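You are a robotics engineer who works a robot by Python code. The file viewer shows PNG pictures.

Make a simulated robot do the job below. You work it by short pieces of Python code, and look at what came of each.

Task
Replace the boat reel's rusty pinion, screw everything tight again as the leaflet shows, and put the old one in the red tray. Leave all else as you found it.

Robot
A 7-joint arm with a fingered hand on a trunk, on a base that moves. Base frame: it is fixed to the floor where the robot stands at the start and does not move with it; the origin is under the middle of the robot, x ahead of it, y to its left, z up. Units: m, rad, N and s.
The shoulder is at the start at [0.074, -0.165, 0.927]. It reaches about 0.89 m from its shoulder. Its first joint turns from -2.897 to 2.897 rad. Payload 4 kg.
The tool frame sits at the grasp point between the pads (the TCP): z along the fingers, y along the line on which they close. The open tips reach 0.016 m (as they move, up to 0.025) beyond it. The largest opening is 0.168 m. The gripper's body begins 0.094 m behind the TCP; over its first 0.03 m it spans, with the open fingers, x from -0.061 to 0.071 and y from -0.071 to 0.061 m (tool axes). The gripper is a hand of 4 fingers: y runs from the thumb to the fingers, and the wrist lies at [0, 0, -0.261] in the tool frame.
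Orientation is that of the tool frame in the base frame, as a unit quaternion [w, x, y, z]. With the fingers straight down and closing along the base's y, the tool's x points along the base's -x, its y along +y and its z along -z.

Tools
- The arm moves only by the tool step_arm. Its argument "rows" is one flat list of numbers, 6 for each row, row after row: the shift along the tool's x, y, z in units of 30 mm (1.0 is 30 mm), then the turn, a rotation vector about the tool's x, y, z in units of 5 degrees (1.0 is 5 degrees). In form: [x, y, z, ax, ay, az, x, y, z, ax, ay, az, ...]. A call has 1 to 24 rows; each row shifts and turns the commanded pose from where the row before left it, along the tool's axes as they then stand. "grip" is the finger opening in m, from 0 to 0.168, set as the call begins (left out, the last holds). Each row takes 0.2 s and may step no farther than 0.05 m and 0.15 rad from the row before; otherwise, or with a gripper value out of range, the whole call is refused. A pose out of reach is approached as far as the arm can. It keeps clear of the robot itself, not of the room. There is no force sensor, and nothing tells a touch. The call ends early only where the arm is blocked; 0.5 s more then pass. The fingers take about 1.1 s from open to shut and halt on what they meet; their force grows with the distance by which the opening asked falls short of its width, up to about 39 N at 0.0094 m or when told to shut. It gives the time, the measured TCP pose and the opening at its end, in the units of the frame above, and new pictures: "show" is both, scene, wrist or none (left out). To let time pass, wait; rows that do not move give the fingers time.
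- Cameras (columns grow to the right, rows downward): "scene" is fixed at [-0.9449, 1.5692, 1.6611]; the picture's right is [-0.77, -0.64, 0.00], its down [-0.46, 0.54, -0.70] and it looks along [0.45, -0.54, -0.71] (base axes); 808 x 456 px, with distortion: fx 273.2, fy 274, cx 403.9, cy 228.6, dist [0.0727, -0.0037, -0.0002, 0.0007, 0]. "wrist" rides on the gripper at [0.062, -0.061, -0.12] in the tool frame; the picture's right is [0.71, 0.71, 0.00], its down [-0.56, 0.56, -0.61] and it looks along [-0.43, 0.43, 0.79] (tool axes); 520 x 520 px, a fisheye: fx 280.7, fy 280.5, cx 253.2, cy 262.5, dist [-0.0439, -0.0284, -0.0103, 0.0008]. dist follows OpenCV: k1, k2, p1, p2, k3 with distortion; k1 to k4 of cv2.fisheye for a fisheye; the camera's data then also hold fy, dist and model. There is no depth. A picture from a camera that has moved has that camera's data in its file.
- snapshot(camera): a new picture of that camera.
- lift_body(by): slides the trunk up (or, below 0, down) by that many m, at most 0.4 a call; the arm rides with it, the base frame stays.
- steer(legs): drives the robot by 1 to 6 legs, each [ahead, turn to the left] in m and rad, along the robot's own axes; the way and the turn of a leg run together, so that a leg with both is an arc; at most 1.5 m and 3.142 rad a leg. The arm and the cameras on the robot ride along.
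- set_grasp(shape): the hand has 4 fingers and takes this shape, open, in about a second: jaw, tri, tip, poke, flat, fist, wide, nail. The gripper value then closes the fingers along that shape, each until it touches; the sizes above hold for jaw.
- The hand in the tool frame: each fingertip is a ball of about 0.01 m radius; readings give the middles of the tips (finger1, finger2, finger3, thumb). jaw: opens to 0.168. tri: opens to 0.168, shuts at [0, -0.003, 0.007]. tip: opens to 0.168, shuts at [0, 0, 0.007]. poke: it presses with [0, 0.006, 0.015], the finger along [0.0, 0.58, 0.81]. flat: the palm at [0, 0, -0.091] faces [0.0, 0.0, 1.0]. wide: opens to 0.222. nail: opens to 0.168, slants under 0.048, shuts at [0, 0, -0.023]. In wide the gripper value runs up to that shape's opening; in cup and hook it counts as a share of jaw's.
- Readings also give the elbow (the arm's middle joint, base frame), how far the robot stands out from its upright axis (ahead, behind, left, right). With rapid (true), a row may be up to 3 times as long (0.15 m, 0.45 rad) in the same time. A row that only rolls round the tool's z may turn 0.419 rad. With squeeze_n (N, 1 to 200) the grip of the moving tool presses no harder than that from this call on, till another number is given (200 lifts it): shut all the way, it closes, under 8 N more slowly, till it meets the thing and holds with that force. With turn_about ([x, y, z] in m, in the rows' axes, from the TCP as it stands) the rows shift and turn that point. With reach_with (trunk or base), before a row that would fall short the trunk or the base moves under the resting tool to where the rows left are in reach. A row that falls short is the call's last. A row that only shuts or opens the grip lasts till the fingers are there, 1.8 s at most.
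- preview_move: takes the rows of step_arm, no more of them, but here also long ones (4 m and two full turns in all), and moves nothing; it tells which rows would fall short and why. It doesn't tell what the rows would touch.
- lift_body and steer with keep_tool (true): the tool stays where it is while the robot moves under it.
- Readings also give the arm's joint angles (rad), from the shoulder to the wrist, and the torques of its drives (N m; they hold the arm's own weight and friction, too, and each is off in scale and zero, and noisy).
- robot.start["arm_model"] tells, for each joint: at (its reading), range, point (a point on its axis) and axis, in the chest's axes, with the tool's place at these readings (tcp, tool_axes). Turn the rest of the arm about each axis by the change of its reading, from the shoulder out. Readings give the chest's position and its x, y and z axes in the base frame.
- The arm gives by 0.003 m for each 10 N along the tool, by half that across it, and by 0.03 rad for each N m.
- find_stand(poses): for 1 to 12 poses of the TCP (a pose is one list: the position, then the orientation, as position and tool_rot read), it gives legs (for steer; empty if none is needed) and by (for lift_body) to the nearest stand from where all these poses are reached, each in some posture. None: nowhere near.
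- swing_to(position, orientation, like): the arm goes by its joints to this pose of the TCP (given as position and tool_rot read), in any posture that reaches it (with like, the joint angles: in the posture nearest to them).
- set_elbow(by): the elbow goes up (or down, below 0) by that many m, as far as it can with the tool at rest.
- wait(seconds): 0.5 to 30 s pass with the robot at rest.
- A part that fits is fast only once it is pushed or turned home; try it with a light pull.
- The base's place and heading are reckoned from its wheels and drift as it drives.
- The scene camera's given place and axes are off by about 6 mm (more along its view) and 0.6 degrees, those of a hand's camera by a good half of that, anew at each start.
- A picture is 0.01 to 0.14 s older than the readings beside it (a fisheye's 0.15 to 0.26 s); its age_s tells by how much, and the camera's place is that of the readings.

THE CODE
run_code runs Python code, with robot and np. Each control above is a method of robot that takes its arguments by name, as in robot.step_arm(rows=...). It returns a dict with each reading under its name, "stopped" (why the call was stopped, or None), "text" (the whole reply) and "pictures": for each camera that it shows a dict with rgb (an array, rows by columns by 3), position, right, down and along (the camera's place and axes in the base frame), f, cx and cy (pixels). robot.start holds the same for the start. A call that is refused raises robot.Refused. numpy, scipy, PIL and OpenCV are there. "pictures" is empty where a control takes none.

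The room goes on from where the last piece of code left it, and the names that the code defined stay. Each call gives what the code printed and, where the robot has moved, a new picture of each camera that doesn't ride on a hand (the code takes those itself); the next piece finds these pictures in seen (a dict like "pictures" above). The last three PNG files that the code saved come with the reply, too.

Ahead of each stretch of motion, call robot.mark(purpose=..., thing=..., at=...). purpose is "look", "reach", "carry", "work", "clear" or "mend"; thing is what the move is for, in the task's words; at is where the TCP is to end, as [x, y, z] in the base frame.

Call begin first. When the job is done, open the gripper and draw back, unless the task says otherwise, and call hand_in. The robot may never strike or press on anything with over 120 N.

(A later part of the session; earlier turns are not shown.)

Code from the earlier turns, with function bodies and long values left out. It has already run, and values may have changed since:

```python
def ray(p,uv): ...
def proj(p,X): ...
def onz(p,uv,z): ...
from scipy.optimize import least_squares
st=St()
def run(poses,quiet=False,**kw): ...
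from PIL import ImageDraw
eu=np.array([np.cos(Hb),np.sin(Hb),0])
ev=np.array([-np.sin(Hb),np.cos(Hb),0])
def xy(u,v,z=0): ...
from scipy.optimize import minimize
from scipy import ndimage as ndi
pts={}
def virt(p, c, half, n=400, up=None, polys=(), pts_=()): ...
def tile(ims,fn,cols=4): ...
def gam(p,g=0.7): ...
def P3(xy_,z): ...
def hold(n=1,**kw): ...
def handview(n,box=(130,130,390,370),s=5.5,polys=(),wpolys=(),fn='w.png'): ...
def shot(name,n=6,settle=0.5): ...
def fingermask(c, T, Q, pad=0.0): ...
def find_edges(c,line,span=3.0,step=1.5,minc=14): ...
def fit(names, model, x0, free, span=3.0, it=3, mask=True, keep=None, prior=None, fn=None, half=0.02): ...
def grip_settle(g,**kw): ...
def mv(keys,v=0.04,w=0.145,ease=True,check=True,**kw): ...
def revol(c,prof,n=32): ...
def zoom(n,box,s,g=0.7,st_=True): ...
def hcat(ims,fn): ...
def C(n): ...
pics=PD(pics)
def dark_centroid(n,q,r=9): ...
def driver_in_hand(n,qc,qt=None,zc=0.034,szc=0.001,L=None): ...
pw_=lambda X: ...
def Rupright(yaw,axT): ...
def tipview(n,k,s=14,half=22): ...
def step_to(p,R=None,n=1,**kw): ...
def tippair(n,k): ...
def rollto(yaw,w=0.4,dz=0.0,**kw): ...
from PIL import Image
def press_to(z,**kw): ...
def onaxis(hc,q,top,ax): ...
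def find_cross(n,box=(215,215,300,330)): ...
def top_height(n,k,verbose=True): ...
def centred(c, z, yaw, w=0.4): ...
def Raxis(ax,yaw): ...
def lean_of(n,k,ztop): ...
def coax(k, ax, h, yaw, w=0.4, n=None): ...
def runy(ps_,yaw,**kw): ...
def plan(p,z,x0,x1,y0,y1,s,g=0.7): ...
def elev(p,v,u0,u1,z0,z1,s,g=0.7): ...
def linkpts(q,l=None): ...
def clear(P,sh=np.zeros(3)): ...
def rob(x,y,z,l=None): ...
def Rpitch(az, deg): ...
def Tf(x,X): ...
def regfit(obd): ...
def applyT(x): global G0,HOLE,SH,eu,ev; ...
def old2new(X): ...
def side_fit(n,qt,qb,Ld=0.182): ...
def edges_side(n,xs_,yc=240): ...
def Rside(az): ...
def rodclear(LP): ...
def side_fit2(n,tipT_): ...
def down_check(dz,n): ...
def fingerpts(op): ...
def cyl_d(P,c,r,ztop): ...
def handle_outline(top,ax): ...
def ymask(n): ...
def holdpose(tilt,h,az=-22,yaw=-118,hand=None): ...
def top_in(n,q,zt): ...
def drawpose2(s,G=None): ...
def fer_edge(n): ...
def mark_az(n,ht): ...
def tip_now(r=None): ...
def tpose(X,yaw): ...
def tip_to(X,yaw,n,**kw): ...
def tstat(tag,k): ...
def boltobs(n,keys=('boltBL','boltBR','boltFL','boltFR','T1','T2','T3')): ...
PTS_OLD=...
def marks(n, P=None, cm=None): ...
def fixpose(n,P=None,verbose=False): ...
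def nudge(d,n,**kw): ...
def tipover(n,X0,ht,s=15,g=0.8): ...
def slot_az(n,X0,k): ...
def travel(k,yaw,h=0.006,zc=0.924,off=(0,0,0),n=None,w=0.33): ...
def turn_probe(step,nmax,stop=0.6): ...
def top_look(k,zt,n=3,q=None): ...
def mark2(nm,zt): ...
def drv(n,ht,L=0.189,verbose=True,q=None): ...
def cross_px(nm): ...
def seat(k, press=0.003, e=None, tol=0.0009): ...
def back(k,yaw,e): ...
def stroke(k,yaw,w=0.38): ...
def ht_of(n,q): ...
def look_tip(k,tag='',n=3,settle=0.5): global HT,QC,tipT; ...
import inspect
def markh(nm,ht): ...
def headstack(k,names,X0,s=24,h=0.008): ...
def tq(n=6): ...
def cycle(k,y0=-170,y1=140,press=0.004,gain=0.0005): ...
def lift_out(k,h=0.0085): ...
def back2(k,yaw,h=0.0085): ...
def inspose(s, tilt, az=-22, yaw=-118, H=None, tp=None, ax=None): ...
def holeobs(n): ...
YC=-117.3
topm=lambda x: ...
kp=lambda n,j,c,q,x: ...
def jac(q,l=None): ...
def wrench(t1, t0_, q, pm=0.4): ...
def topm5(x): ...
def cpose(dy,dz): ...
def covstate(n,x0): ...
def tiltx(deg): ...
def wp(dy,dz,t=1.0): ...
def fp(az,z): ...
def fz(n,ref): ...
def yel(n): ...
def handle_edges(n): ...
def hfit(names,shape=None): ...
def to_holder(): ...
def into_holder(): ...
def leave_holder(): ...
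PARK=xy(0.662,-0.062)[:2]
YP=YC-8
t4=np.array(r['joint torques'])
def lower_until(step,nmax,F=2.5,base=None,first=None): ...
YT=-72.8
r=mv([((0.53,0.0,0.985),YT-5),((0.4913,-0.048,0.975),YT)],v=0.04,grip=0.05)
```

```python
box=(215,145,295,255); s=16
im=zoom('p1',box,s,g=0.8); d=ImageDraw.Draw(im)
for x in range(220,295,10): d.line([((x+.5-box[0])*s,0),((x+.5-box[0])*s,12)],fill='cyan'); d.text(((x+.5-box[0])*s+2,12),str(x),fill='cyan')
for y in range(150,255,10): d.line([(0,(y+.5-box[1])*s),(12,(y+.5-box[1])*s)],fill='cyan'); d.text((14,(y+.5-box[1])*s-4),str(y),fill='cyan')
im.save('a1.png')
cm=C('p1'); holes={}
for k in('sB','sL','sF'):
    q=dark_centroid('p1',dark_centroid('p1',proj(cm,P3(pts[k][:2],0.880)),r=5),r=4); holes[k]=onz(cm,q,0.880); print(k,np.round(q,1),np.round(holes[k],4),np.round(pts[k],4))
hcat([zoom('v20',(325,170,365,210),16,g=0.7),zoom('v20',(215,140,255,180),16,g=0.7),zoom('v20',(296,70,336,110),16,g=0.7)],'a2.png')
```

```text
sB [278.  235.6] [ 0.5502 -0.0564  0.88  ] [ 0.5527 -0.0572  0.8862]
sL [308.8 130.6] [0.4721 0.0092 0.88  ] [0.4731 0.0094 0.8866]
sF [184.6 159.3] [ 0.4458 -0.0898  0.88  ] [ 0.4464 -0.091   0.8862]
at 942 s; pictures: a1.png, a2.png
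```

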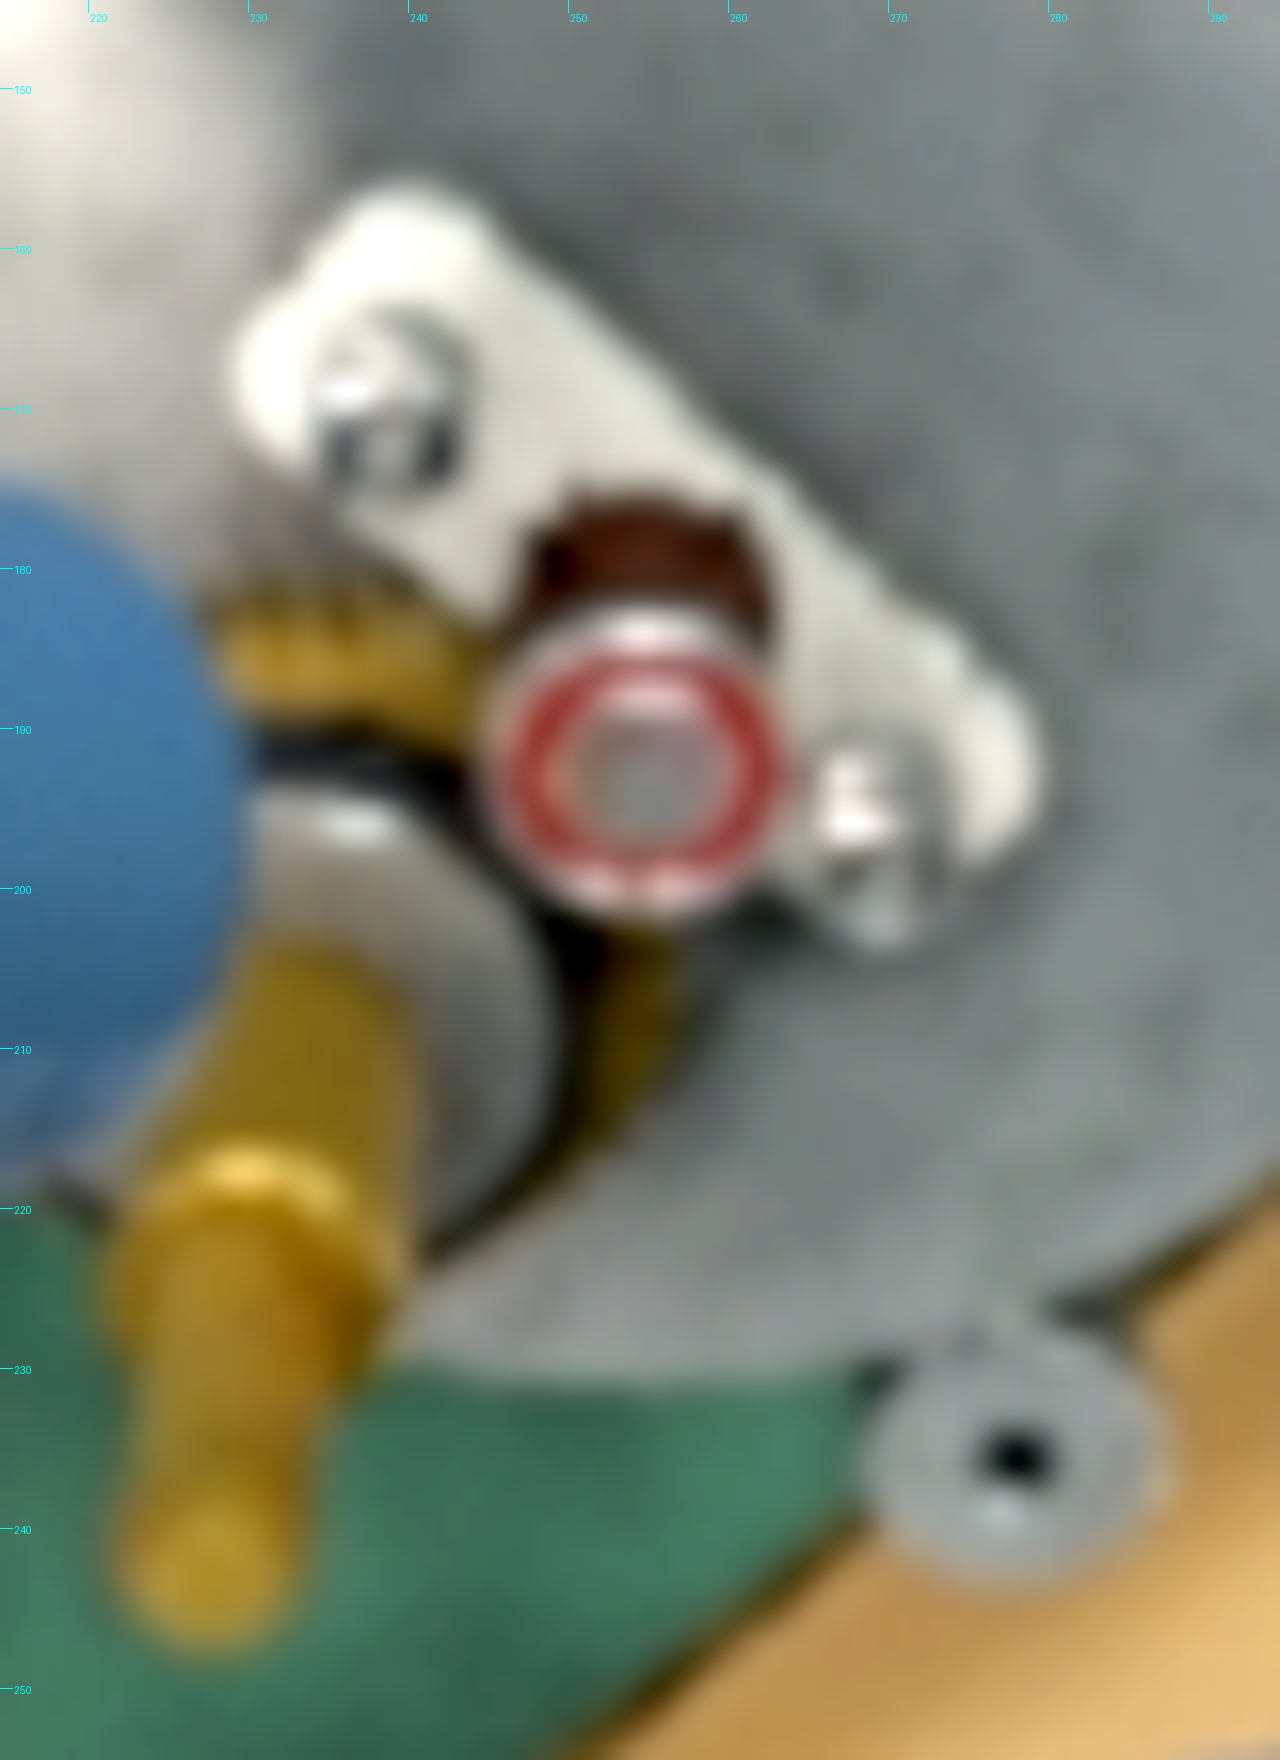

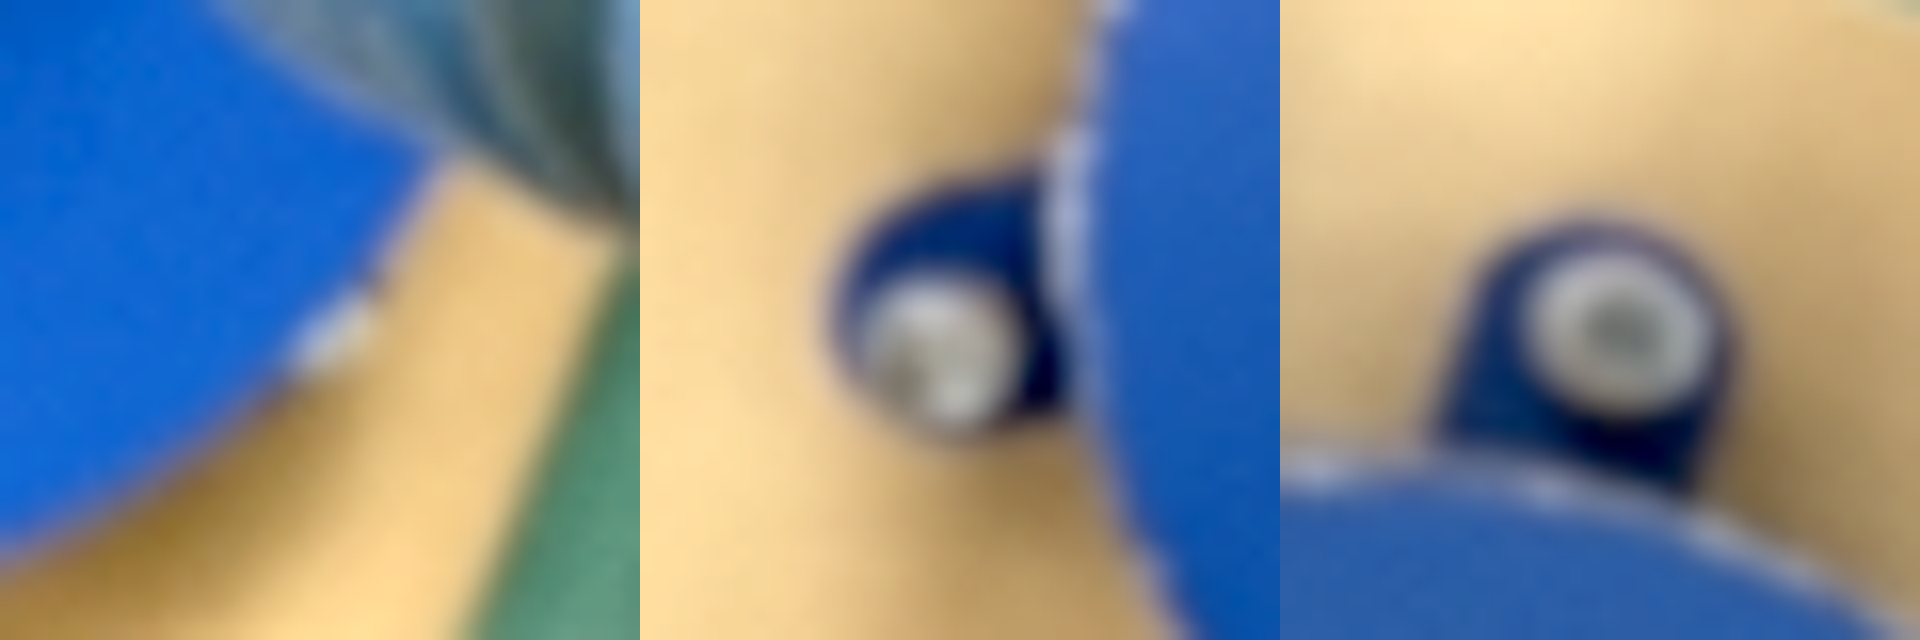

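```python
cm=C('p1'); print(cm['position'],cm['tcp'])
def onaxis(cm,q,c):
    zs=np.arange(0.86,0.96,0.0001); best=min((np.linalg.norm(onz(cm,np.array(q),z)[:2]-c[:2]),z) for z in zs); return round(best[1],4),round(best[0]*1000,1)
AX=np.array([0.4910,-0.0494])
for k in('sB','sL','sF'):
    q=dark_centroid('p1',dark_centroid('p1',proj(cm,P3(pts[k][:2],0.878)),r=5),r=4); print(k,onaxis(cm,q,np.array(pts[k])))
print('bearing top',onaxis(cm,(254.6,192.9),AX),'shaft top',onaxis(cm,(227.7,241.8),np.array(pts['shaft'])))
plate=lambda x:[revol((x[0],x[1],0),[(x[3],x[2]-0.001),(x[3],x[2])],96)]
xp=fit(['p1'],plate,[AX[0],AX[1],0.8778,0.052],[0,1,3],half=0.07); print('plate',xp,fit.rms)
for z in(0.885,0.888,0.891,0.894,0.897):
    a,b=onz(cm,np.array([238.7,172.4]),z),onz(cm,np.array([269.4,199.6]),z); print(z,np.round([(a[:2]-AX)@eu[:2],(a[:2]-AX)@ev[:2],(b[:2]-AX)@eu[:2],(b[:2]-AX)@ev[:2]],4))
L=np.linalg.norm(P3(AX,0.905)-cm['position']); print('mm per px',L/280*1000)
hcat([zoom('v20',(440,230,520,340),9,g=0.8).rotate(90,expand=True),zoom('v18',(440,260,520,400),7,g=0.8).rotate(90,expand=True)],'a1.png')
q=proj(C('l1'),np.array([0.8,0.1,0.9])); zoom('l1',(130,120,330,240),9.5,g=1).rotate(180).save('a2.png')
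```

```text
[ 0.4149 -0.0089  1.0982] [ 0.4894 -0.048   0.9771]
sB (np.float64(0.8743), np.float64(1.4))
sL (np.float64(0.8763), np.float64(0.1))
sF (np.float64(0.8766), np.float64(0.1))
bearing top (np.float64(0.9067), np.float64(0.1)) shaft top (np.float64(0.9433), np.float64(0.2))
plate [ 0.4908 -0.0493  0.8778  0.0522] 0.23612164801781432
0.885 [-0.0151 -0.0025  0.0201 -0.0026]
0.888 [-0.0157 -0.0016  0.019  -0.0017]
0.891 [-0.0163 -0.0007  0.0179 -0.0008]
0.894 [-0.017   0.0002  0.0167  0.0001]
0.897 [-0.0176  0.0011  0.0156  0.001 ]
mm per px 0.7557258555241266
at 942 s; pictures: a1.png, a2.png
```

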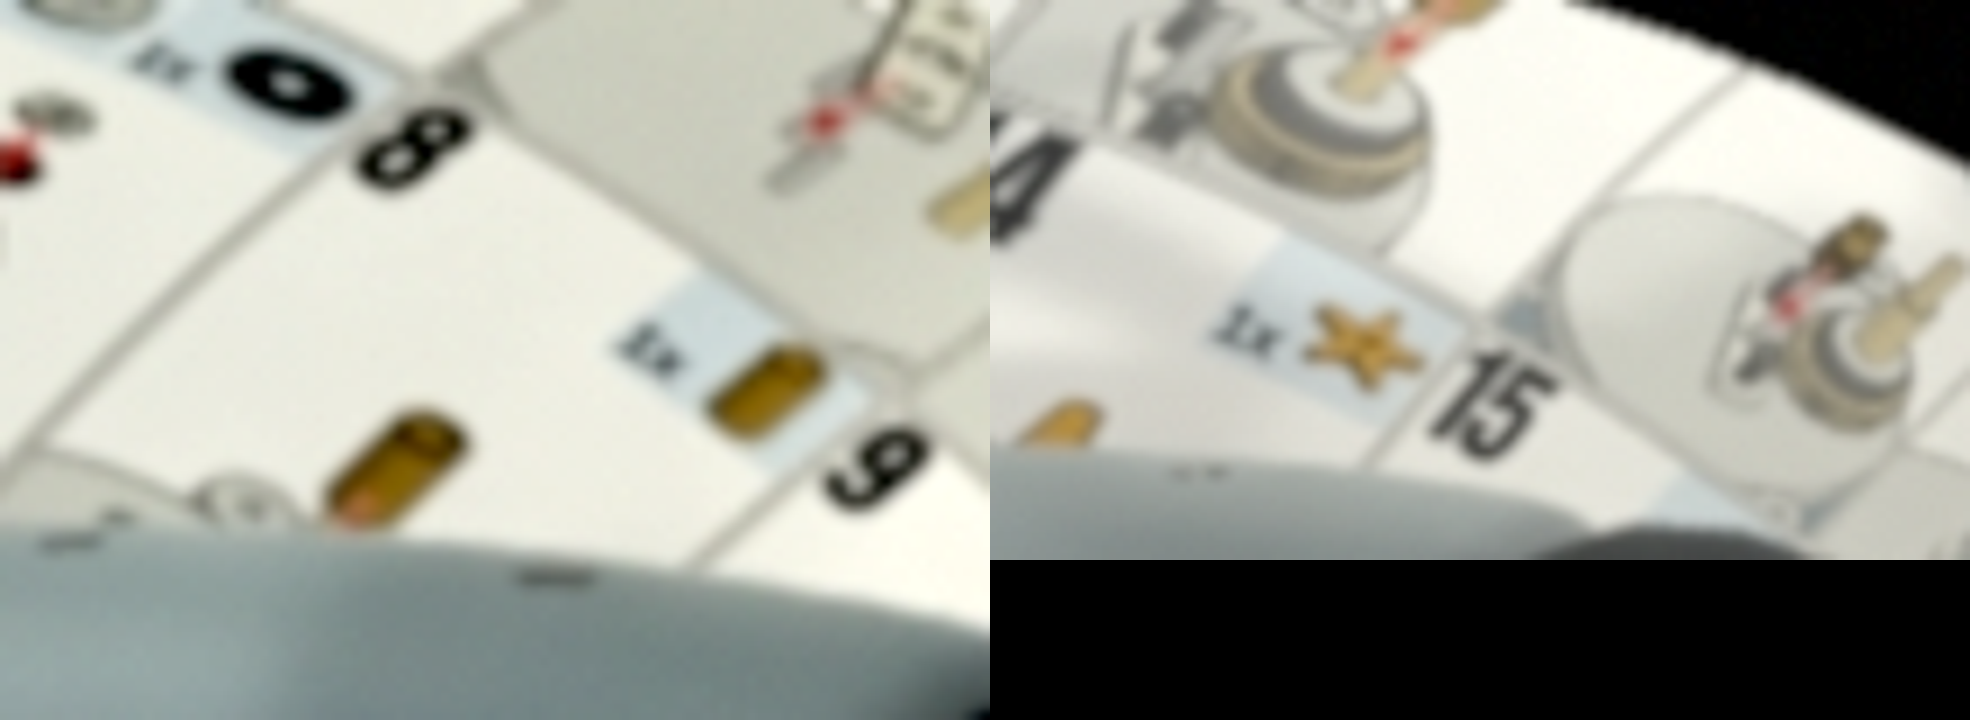

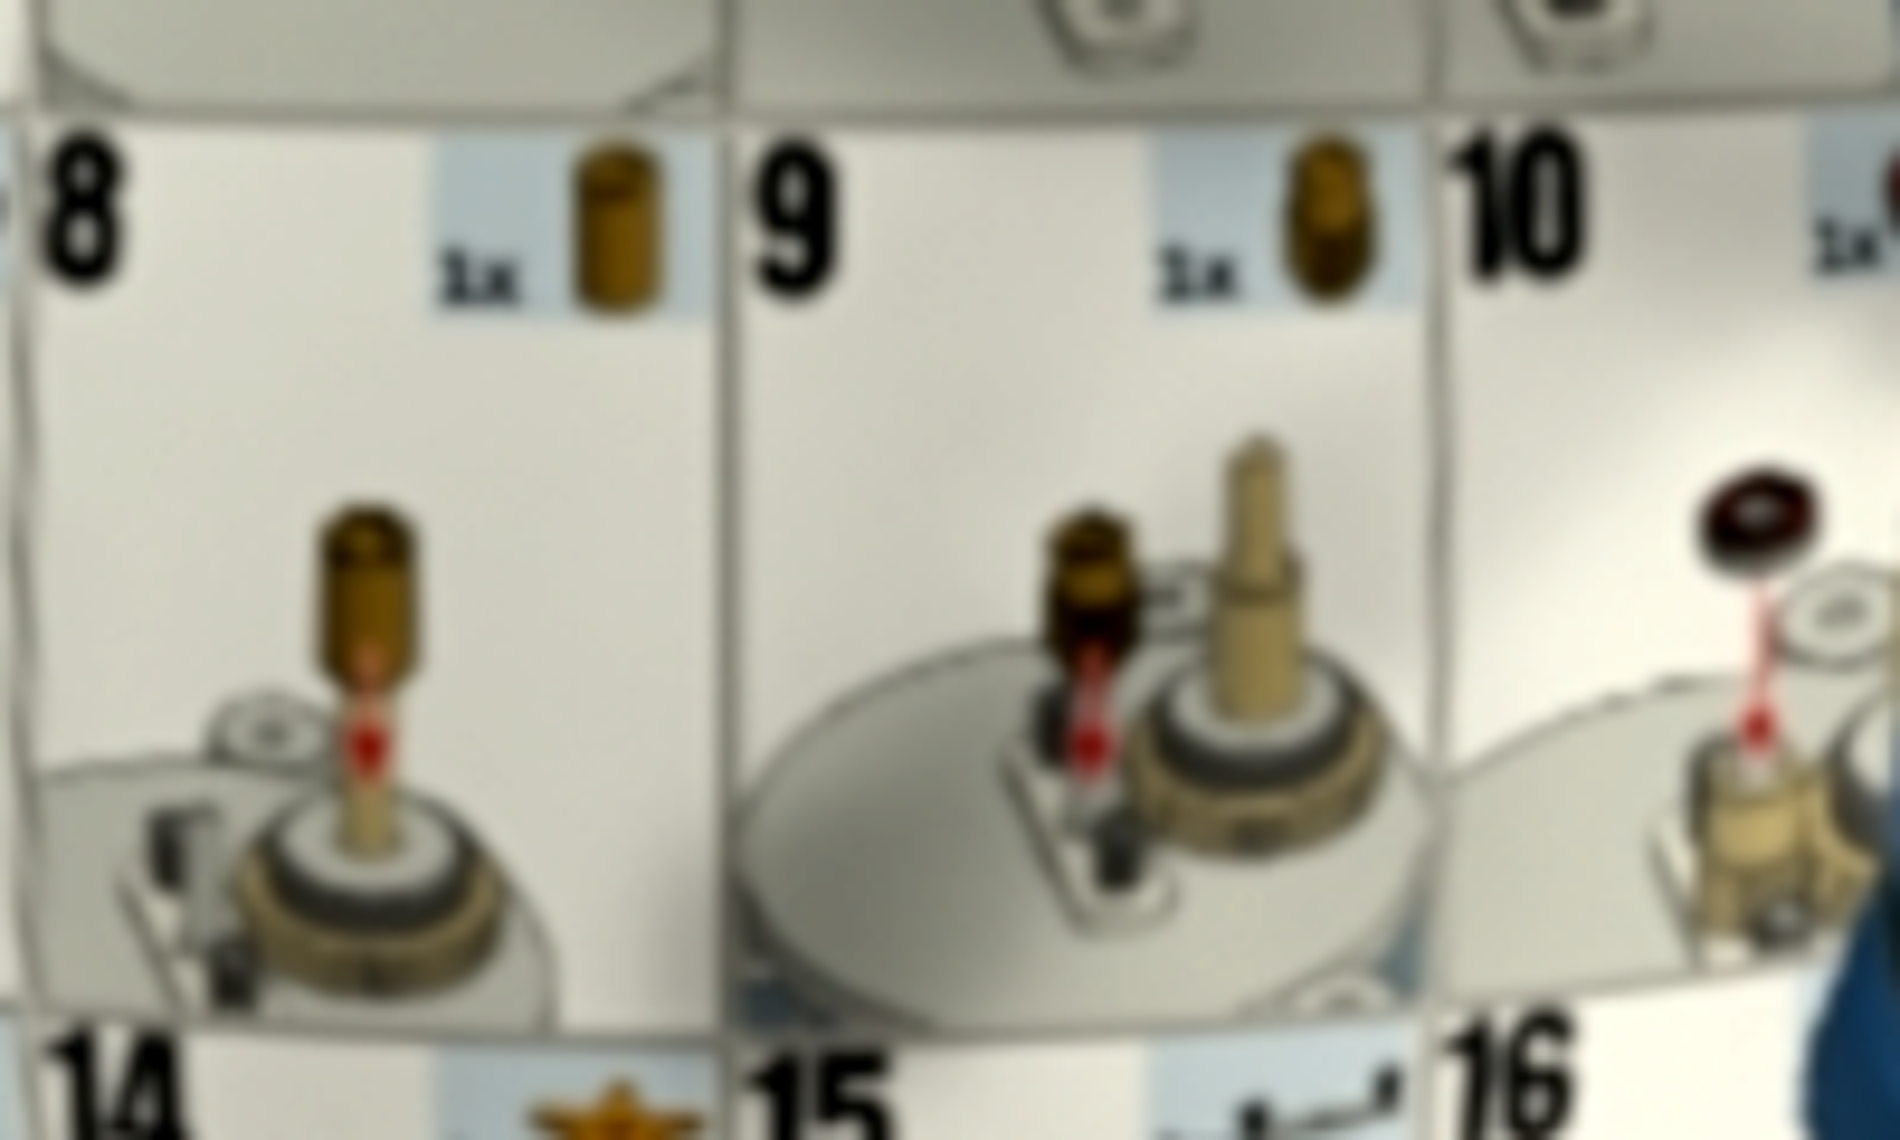

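```python
def ringfit(cm,Q,c,z0=0.89,r0=0.015):
    f=lambda y:[np.linalg.norm(onz(cm,np.array(q,float),y[0])[:2]-c[:2])-y[1] for q in Q]
    s=least_squares(f,[z0,r0],x_scale=1e-3); return np.round(s.x,4),round(np.std(s.fun)*1000,2)
S_=np.array(pts['shaft'])[:2]
print('steel',ringfit(cm,[(231,193.7),(237,193.7),(243,197),(247.5,203),(249,209),(248,215),(245,219.5),(240.5,222.5)],S_))
print('black',ringfit(cm,[(231,189),(237,189.3),(243,191.5),(252.3,205),(252,212),(249,218),(243,223)],S_))
print('gear',ringfit(cm,[(228,183.5),(235,183),(241,184.3),(256,204),(255.5,211),(252.5,217),(247,221.5)],S_))
print('sleeve foot',ringfit(cm,[(229.5,205.5),(233,203),(237,204.5),(240,209)],S_,r0=0.006))
print('bearing',ringfit(cm,[(244.6,193),(264.6,193),(254.6,202.3),(247.5,199.5),(261.7,199.5)],AX,0.905,0.008))
print('bearing low edge',ringfit(cm,[(254.6,182.3),(249,184),(260,184),(245.2,188.5)],AX,0.902,0.008))
print('pinion foot',ringfit(cm,[(254.5,175.3),(250,176),(259,176),(247,180),(262.5,180),(246,184),(263,184)],AX,0.883,0.0065))
# the new pinion, from earlier pictures
for n in sorted(pics):
    try:
        X=P3(xy(0.575,-0.40)[:2],0.82); c=C(n); q=proj(c,X); d=X-c['position']
        if np.linalg.norm(d)<0.36 and np.hypot(q[0]-253,q[1]-262)<250 and q[1]<335 and d@c['along']>0: print(n,np.round(q),round(np.linalg.norm(d),2),end='; ')
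    except Exception: pass
```

```text
steel (array([0.8959, 0.0139]), np.float64(0.32))
black (array([0.893 , 0.0167]), np.float64(0.26))
gear (array([0.888 , 0.0198]), np.float64(0.29))
sleeve foot (array([0.8982, 0.0062]), np.float64(0.73))
bearing (array([0.9076, 0.0074]), np.float64(0.09))
bearing low edge (array([0.9034, 0.0073]), np.float64(0.05))
pinion foot (array([0.8866, 0.0069]), np.float64(0.21))
c1 [181. 138.] 0.28; c3 [421. 128.] 0.36; h4 [ 58. 294.] 0.27; h5 [ 57. 294.] 0.27; k102 [356.  46.] 0.35; k89 [356.  44.] 0.35; k92 [356.  44.] 0.35; k95 [357.  45.] 0.36; k98 [356.  45.] 0.36; n0 [419. 100.] 0.35; n14 [155. 130.] 0.16; n15 [145. 138.] 0.14; n16 [145. 139.] 0.14; n6 [ 67. 175.] 0.34; s2 [434. 215.] 0.34; s3 [433. 213.] 0.34; s6 [101. 257.] 0.36; s7 [ 97. 260.] 0.36;
at 942 s; pictures: none, as the robot has not moved
```

```python
ims=[]
Xn=P3(xy(0.575,-0.40)[:2],0.82)
for n,X in [('n14',PTS_OLD['pg1']),('n15',PTS_OLD['pg1']),('c1',PTS_OLD['pg1']),('h5',PTS_OLD['pg1']),('n14',Xn),('n15',Xn),('c1',Xn),('p1',old2new(Xn))]:
    c=C(n); X=np.array(X); L=np.linalg.norm(X-c['position']); im=virt(gam(c),X-[0,0,0.003],0.02,480); ImageDraw.Draw(im).text((3,3),n+' %.2f'%L,fill='red'); ims.append(im)
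tile(ims,'a1.png',4)
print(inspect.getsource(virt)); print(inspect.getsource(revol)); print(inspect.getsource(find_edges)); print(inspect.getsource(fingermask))
```

```text
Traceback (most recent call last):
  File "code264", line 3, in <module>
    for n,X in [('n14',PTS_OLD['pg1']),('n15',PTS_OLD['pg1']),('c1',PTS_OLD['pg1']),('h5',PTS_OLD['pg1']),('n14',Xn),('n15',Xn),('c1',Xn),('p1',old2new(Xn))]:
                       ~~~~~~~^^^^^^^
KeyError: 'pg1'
at 942 s; pictures: none, as the robot has not moved
```

```python
ims=[]
Xn=P3(xy(0.575,-0.40)[:2],0.82); Xg=np.array(pts['pg1'])-(old2new(np.array(pts['pg1']))-np.array(pts['pg1']))
for n,X in [('n14',Xg),('n15',Xg),('c1',Xg),('h5',Xg),('n14',Xn),('n15',Xn),('c1',Xn),('p1',old2new(Xn))]:
    c=C(n); X=np.array(X); L=np.linalg.norm(X-c['position']); im=virt(gam(c),X-[0,0,0.003],0.02,480); ImageDraw.Draw(im).text((3,3),n+' %.2f'%L,fill='red'); ims.append(im)
tile(ims,'a1.png',4)
```

```text
at 942 s; pictures: a1.png
```

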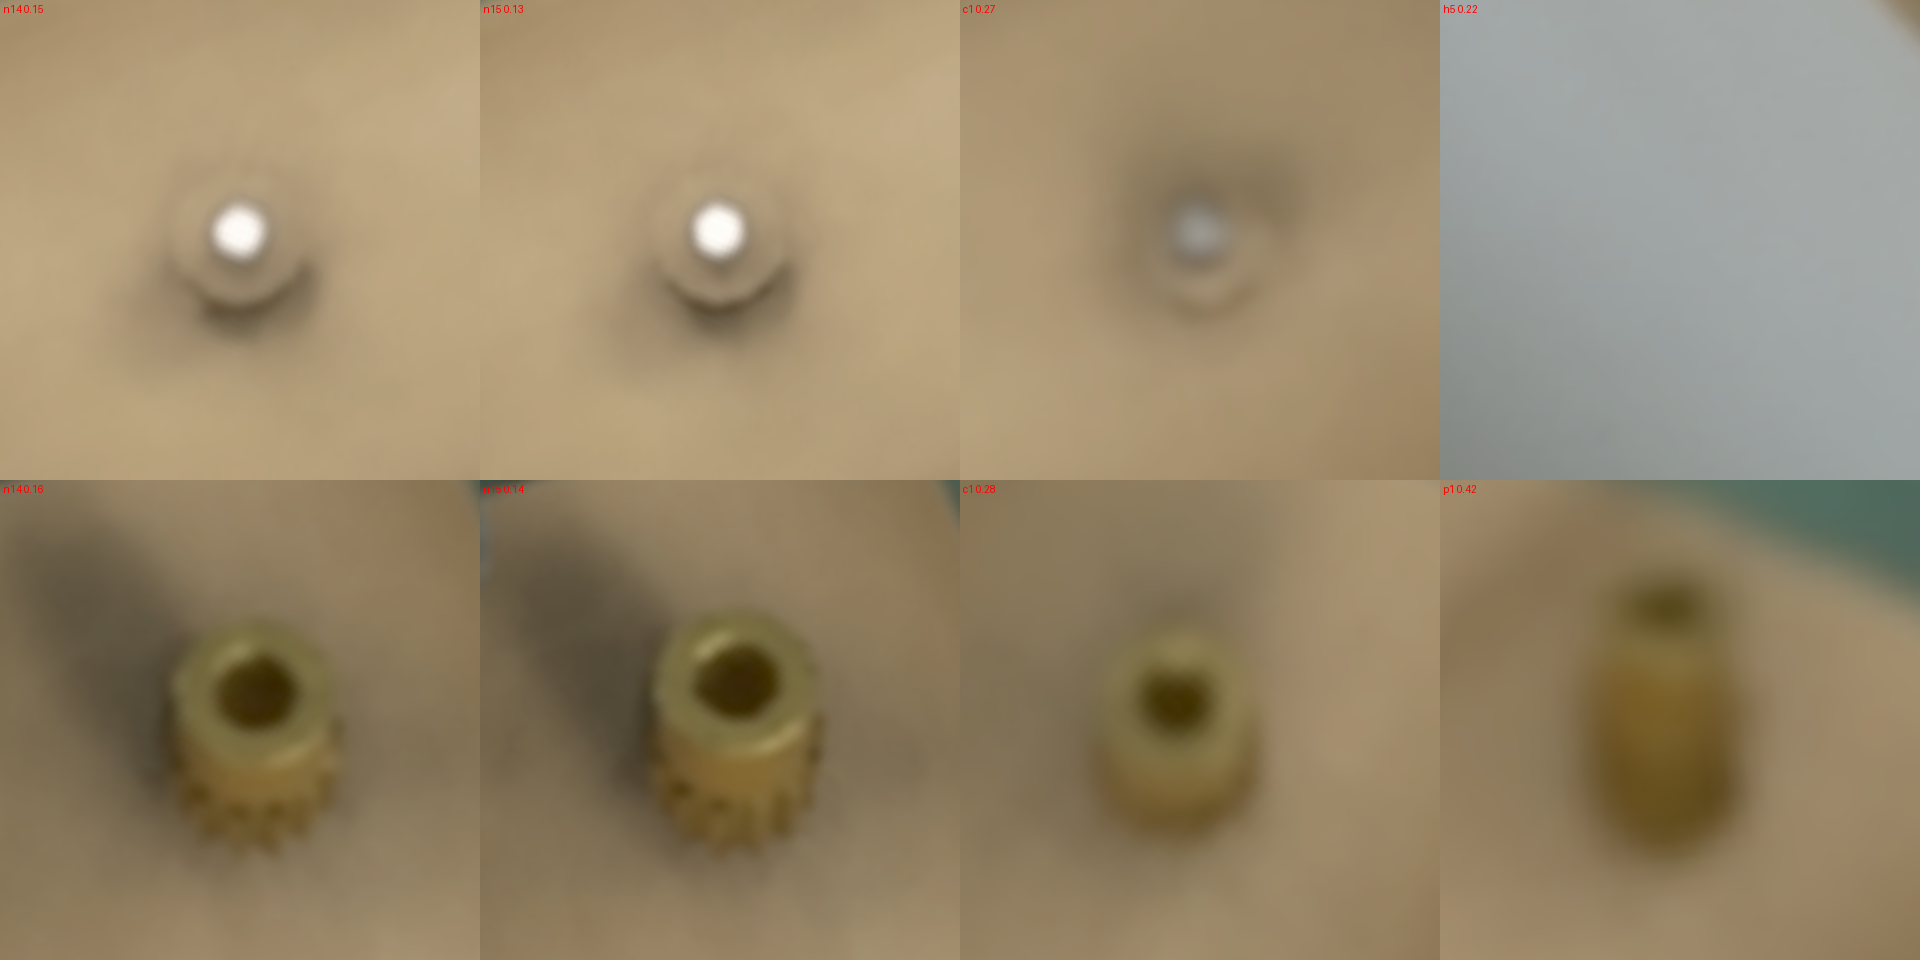

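```python
YB=-102.8
r=mv([((0.4905,-0.0482,0.958),-92),((0.4905,-0.0482,0.932),YB,0.015)],v=0.02,grip=0.028); print(r['joint angles'],r['fingertips'],r['grip_width'])
shot('p2'); fixpose('p2',verbose=True); print(C('p2')['tcp'])
box=(205,150,305,270); s=14
im=zoom('p2',box,s,g=0.8); d=ImageDraw.Draw(im)
for x in range(210,305,10): d.line([((x+.5-box[0])*s,0),((x+.5-box[0])*s,12)],fill='cyan'); d.text(((x+.5-box[0])*s+2,12),str(x),fill='cyan')
for y in range(160,270,10): d.line([(0,(y+.5-box[1])*s),(12,(y+.5-box[1])*s)],fill='cyan'); d.text((14,(y+.5-box[1])*s-4),str(y),fill='cyan')
im.save('a1.png')
```

```text
t 943.8 pos [0.4917, -0.0485, 0.9332] err mm [ 1.2 -0.3  1.2] rot err deg [-0.43 -0.2  -0.36] grip 0.0282 stopped None
[0.267, -1.578, -0.014, 2.346, 0.009, 0.817, 1.351] [[0.1228, -0.0003, -0.0114], [-0.0004, 0.0238, 0.007], [-0.1234, 0.0, -0.0116], [-0.0007, -0.0232, 0.0055]] 0.0282
p2 ['boltBL', 'boltFL', 'T1', 'T2', 'T3'] [ 0.03 -1.15 -0.14 -0.03 -0.02  0.01] cost 2.0
[ 0.4911 -0.0499  0.9328]
at 944 s; pictures: scene, a1.png
```

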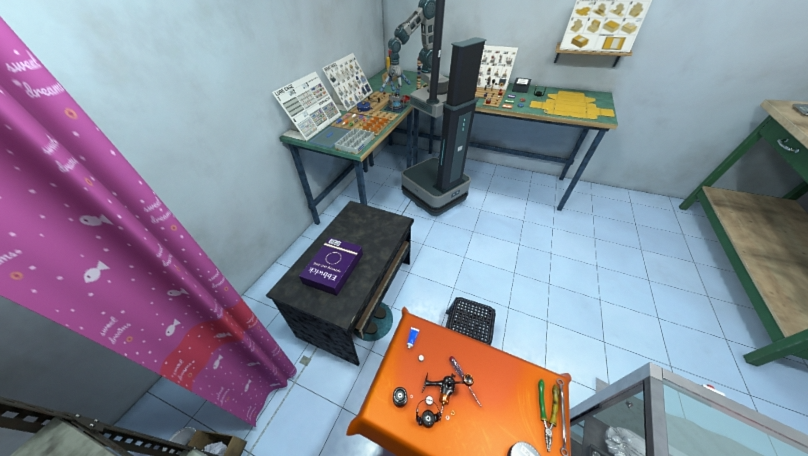

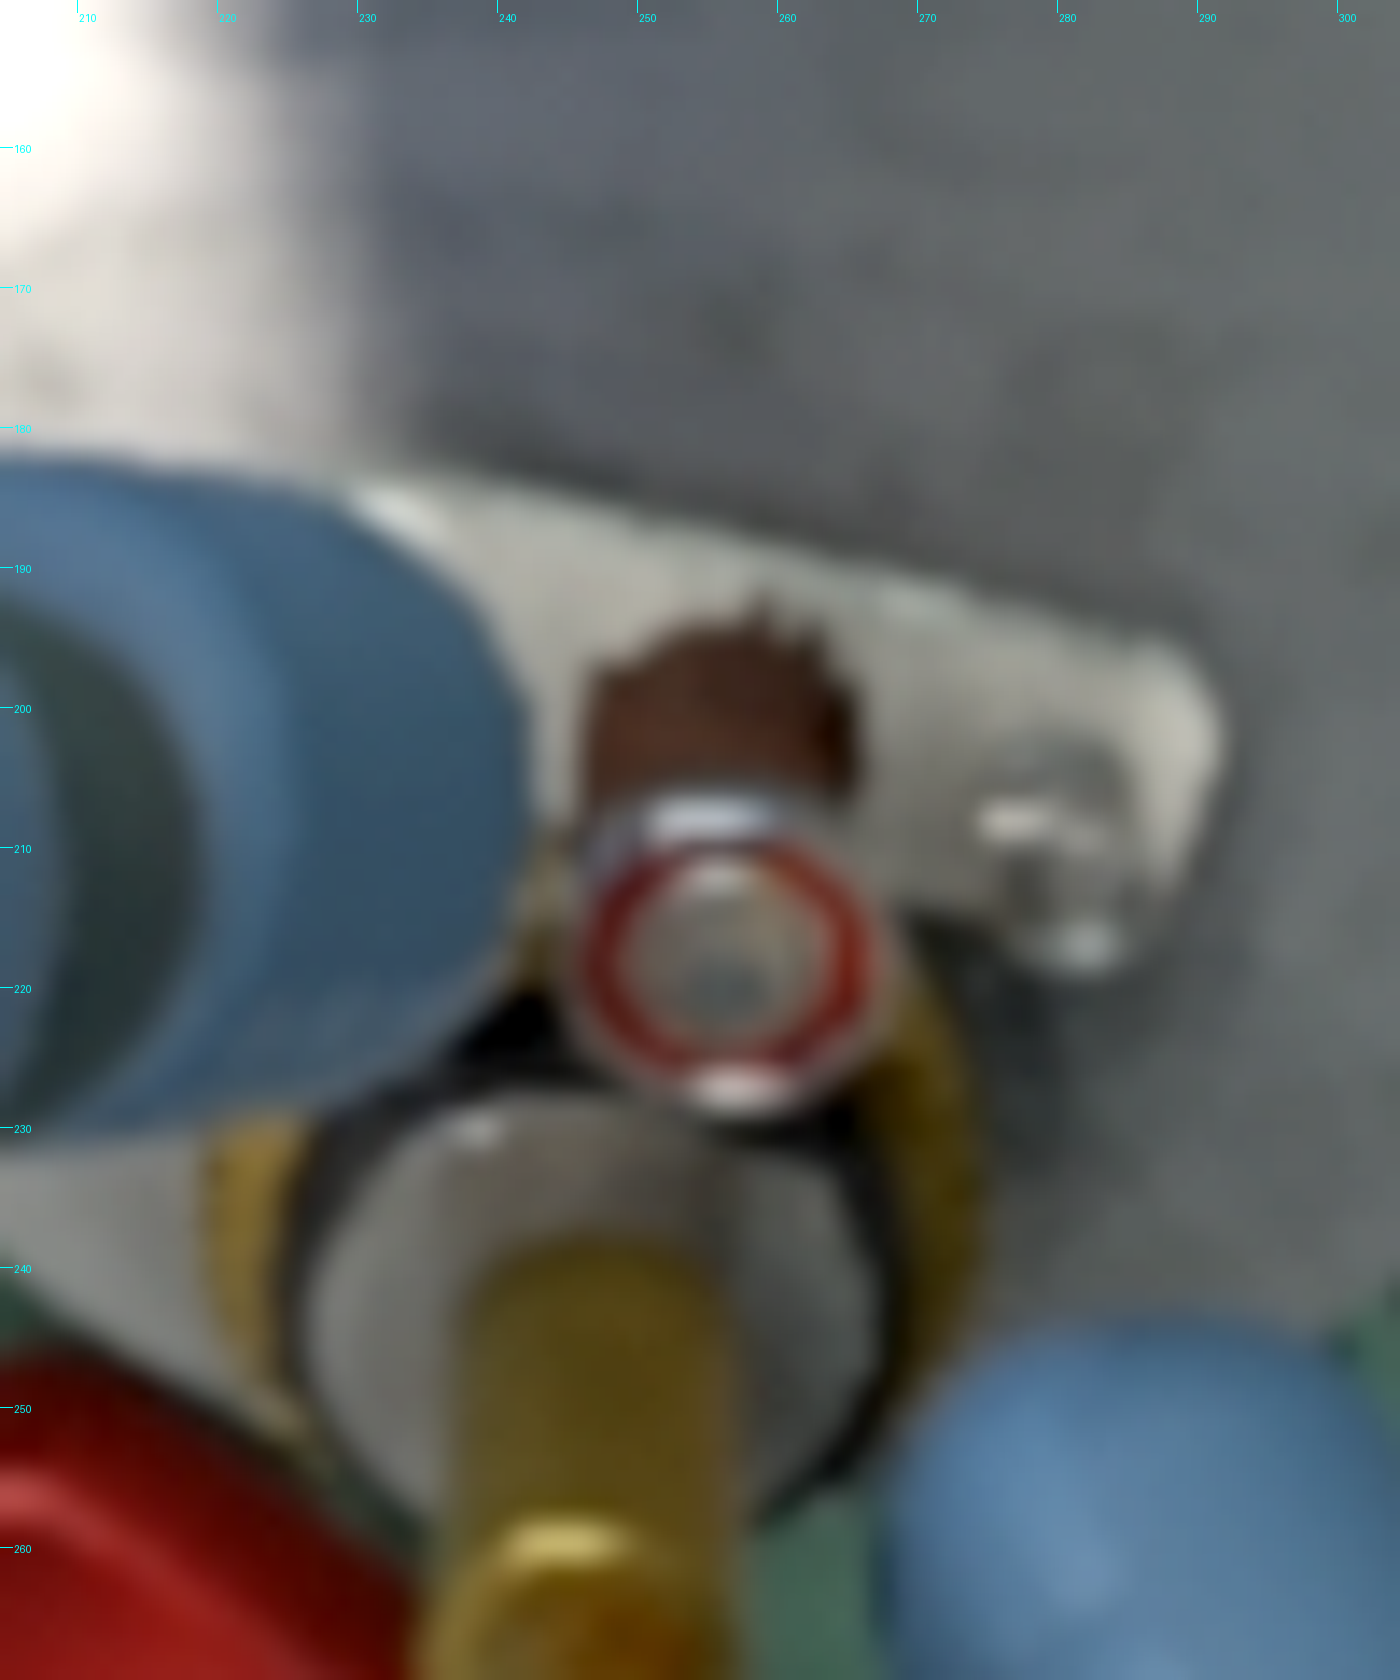

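```python
def redring(n,X0,z=None,r0=0.0058):
    # centre of the red seal, by matching a ring on the plane z
    cm=C(n); a=pics[n]['rgb'].astype(float); f=(a[...,0]-0.5*(a[...,1]+a[...,2]))/(a.sum(2)/3+25); f=np.minimum(f,0.45)-np.maximum(a[...,1]-a[...,2],0)/(a.sum(2)/3+25)
    an=np.linspace(0,2*np.pi,48,endpoint=False); U=np.c_[np.cos(an),np.sin(an),0*an]; z=X0[2] if z is None else z
    def v(y,r_): u=proj(cm,np.array([y[0],y[1],z])+r_*U); return ndi.map_coordinates(f,[u[:,1],u[:,0]],order=3).mean()
    sc=lambda y:-(v(y/1000,y[2]/1000)-0.5*v(y/1000,y[2]/1000-0.002)-0.5*v(y/1000,y[2]/1000+0.0016))
    g=min((sc(np.array([X0[0]*1000+i,X0[1]*1000+j,r0*1000])),i,j) for i in np.arange(-3,3.1,1) for j in np.arange(-3,3.1,1))
    y0=np.array([X0[0]*1000+g[1],X0[1]*1000+g[2],r0*1000]); s=minimize(sc,y0,method='Nelder-Mead',options=dict(xatol=0.01,initial_simplex=np.vstack([y0,y0+0.3*np.eye(3)])))
    X=np.array([s.x[0]/1000,s.x[1]/1000,z]); return X,proj(cm,X),s.x[2],-s.fun
o={n:redring(n,P3(AX,0.907)) for n in('p1','p2')}; print(o)
def tri2(obs):
    A=0;b=0
    for n,q in obs.items():
        c=C(n); d=ray(c,np.array(q,float)); d=np.ravel(d); M=np.eye(3)-np.outer(d,d); A=A+M; b=b+M@c['position']
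    return np.linalg.solve(A,b)
BE=tri2({n:o[n][1] for n in o}); print('bearing top',BE)
print('spring',tri2({'p1':(269.4,199.6),'p2':(281.2,213.5)}))
c2=C('p2'); print('steel',ringfit(c2,[(226,244),(228,236),(234,230),(244,227.3),(263,233),(267,243),(264,253),(229,253)],S_),'shaft',onaxis(c2,proj(c2,np.array(pts['shaft'])),S_))
print('pinion foot',ringfit(c2,[(246,198),(251,195),(256,193),(262,194),(265.7,200),(246,203)],AX,0.883,0.0065))
```

```text
{'p1': (array([ 0.4907, -0.049 ,  0.907 ]), array([254.7859, 192.5249]), np.float64(5.273912364198037), np.float64(0.23330495017673397)), 'p2': (array([ 0.491 , -0.0484,  0.907 ]), array([256.4564, 217.9738]), np.float64(5.3546247267983045), np.float64(0.27971226122519477))}
bearing top [ 0.4917 -0.0495  0.9047]
spring [ 0.5088 -0.045   0.8895]
steel (array([0.8971, 0.0141]), np.float64(0.19)) shaft (np.float64(0.9458), np.float64(0.0))
pinion foot (array([0.8834, 0.0067]), np.float64(0.5))
at 944 s; pictures: none, as the robot has not moved
```

```python
BE=np.array([0.4911,-0.0490,0.906])
def pinchmid(n):
    c=C(n); f_=np.array(pics[n]['last']['fingertips']); return c['tcp']+c['Rt']@((f_[1]+f_[3])/2)
d=P3(BE[:2],0.9045)-pinchmid('p2'); print(d); p_=st.p.copy(); t5=np.array(st.last['joint torques'])
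r=run([(p_+[d[0]*a,d[1]*a,d[2]*b],st.R) for a,b in((0.6,0.25),(1,0.6),(1,0.88),(1,1))]); print(wrench(r['joint torques'],t5,r['joint angles'],pm=0.15)[0])
shot('p3'); fixpose('p3',verbose=True); o['p3']=redring('p3',BE); print(o['p3'],'mid',pinchmid('p3'),'tri',tri2({n:o[n][1] for n in o}))
handview('p3',box=(195,180,325,300),s=12,fn='a1.png')
```

```text
[-0.0002  0.0016 -0.0221]
t 945.5 pos [0.49, -0.0481, 0.91] err mm [-0.3 -1.5  0.1] rot err deg [-0.36 -0.29 -0.18] grip 0.0282 stopped None
[0.18 0.03 0.34 0.07 0.05 0.01]
p3 ['boltBL', 'boltFL', 'T1', 'T2'] [ 0.63 -0.88  0.37 -0.   -0.02 -0.05] cost 0.8
(array([ 0.4913, -0.0487,  0.906 ]), array([257.6594, 239.9879]), np.float64(5.323514761170298), np.float64(0.3479805717353596)) mid [ 0.4905 -0.05    0.9039] tri [ 0.4917 -0.0495  0.9047]
at 946 s; pictures: scene, a1.png
```

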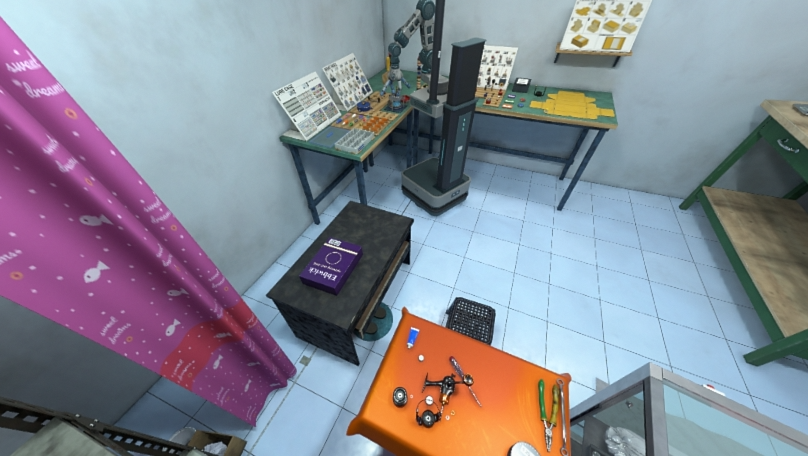

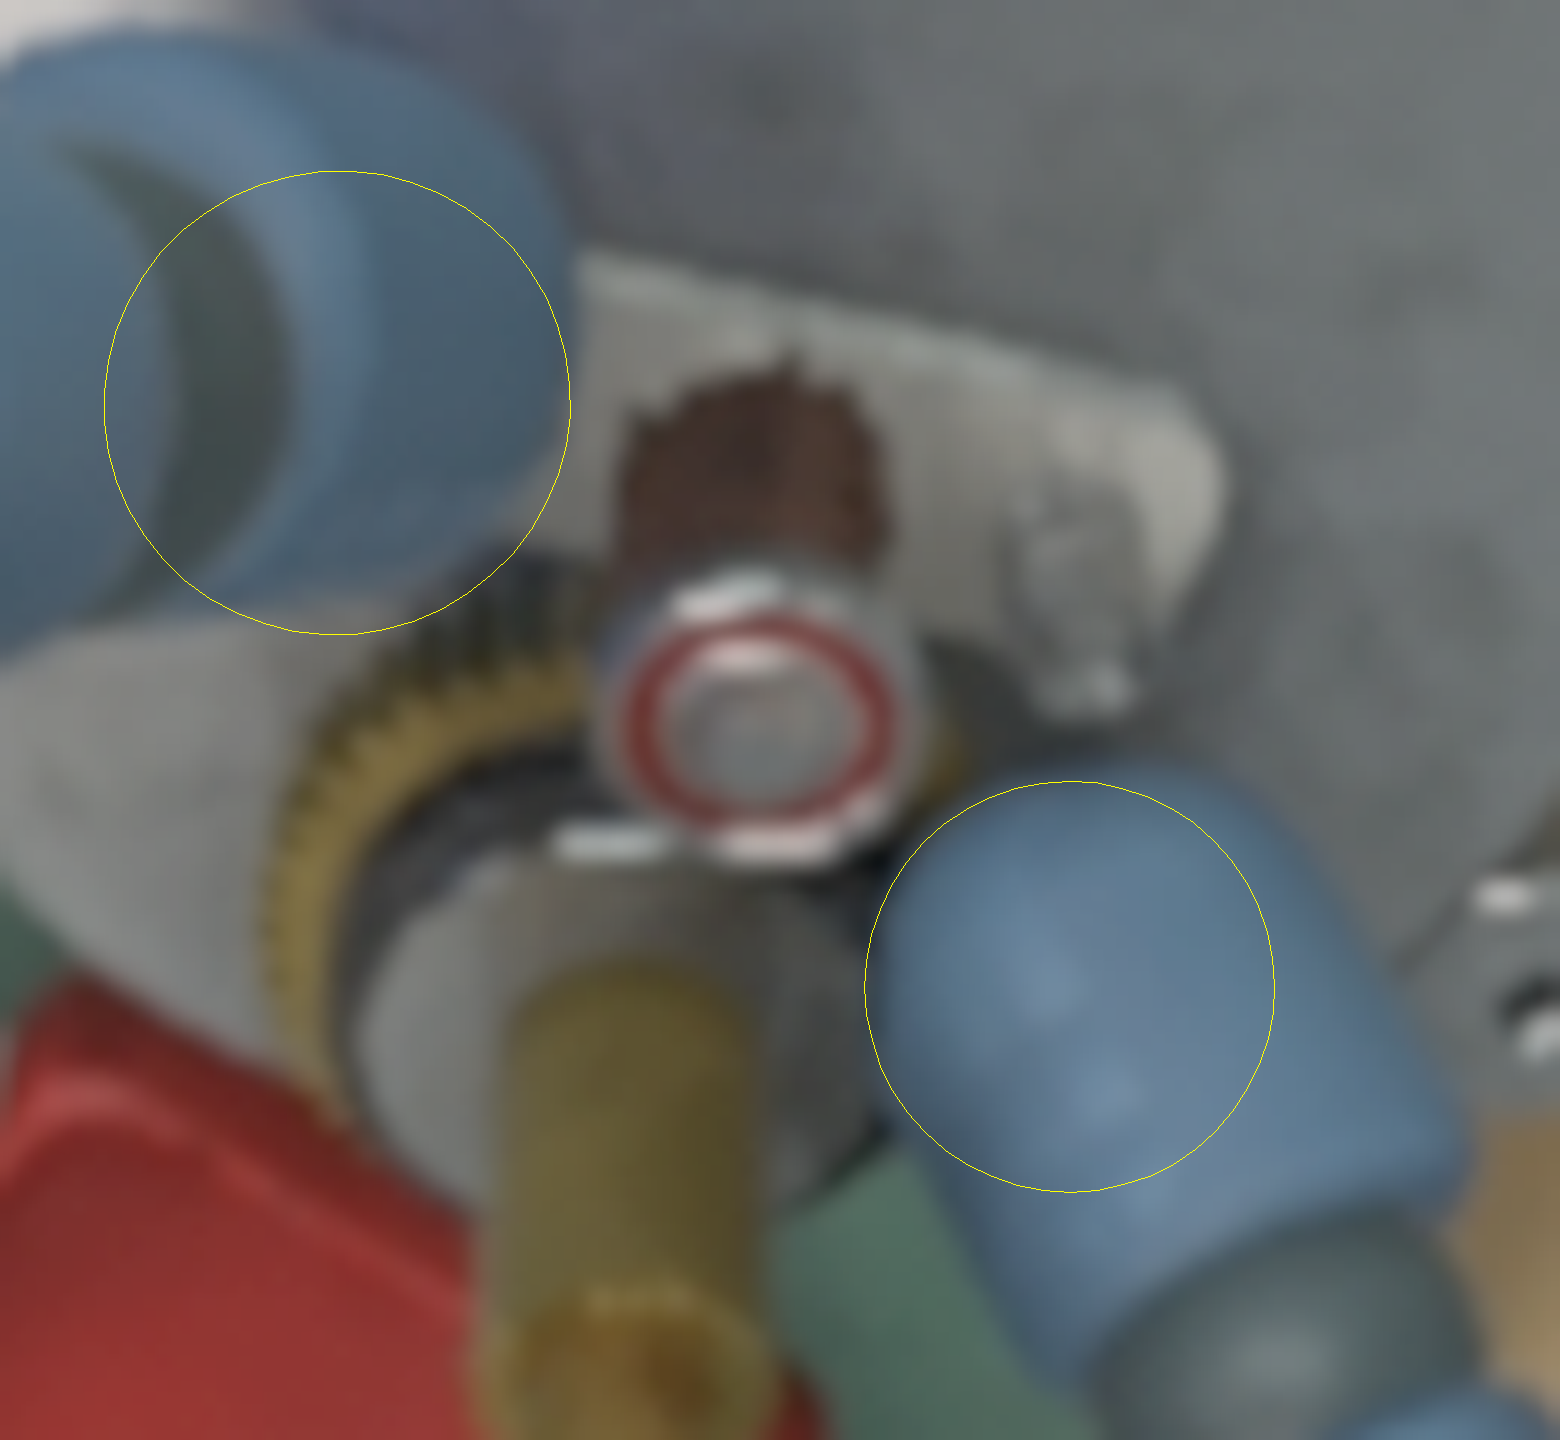

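```python
r=run([(st.p+[0.0009,0.0008,0.0],st.R)],quiet=True)
r=grip_settle(0.0,squeeze_n=5); print(r['grip_width'],r['fingertips'],wrench(r['joint torques'],t5,r['joint angles'],pm=0.15)[0])
shot('p4',settle=0); fixpose('p4',verbose=True); print(redring('p4',P3(AX,0.905)),'mid',pinchmid('p4'))
handview('p4',box=(195,180,325,300),s=12,fn='a1.png')
```

```text
0.011 [[0.1029, 0.0003, 0.0038], [0.0003, 0.0128, 0.0056], [-0.103, 0.0005, 0.0023], [-0.0007, -0.0123, 0.0051]] [-1.41  3.06  1.69 -0.09 -0.22  0.1 ]
p4 ['boltBL', 'boltFL', 'T1'] [ 0.75 -0.91 -0.65  0.01  0.04  0.06] cost 1.4
(array([ 0.4915, -0.0499,  0.905 ]), array([254.737 , 240.1045]), np.float64(5.45724350212663), np.float64(0.1941681184056036)) mid [ 0.4918 -0.0494  0.9046]
at 949 s; pictures: scene, a1.png
```

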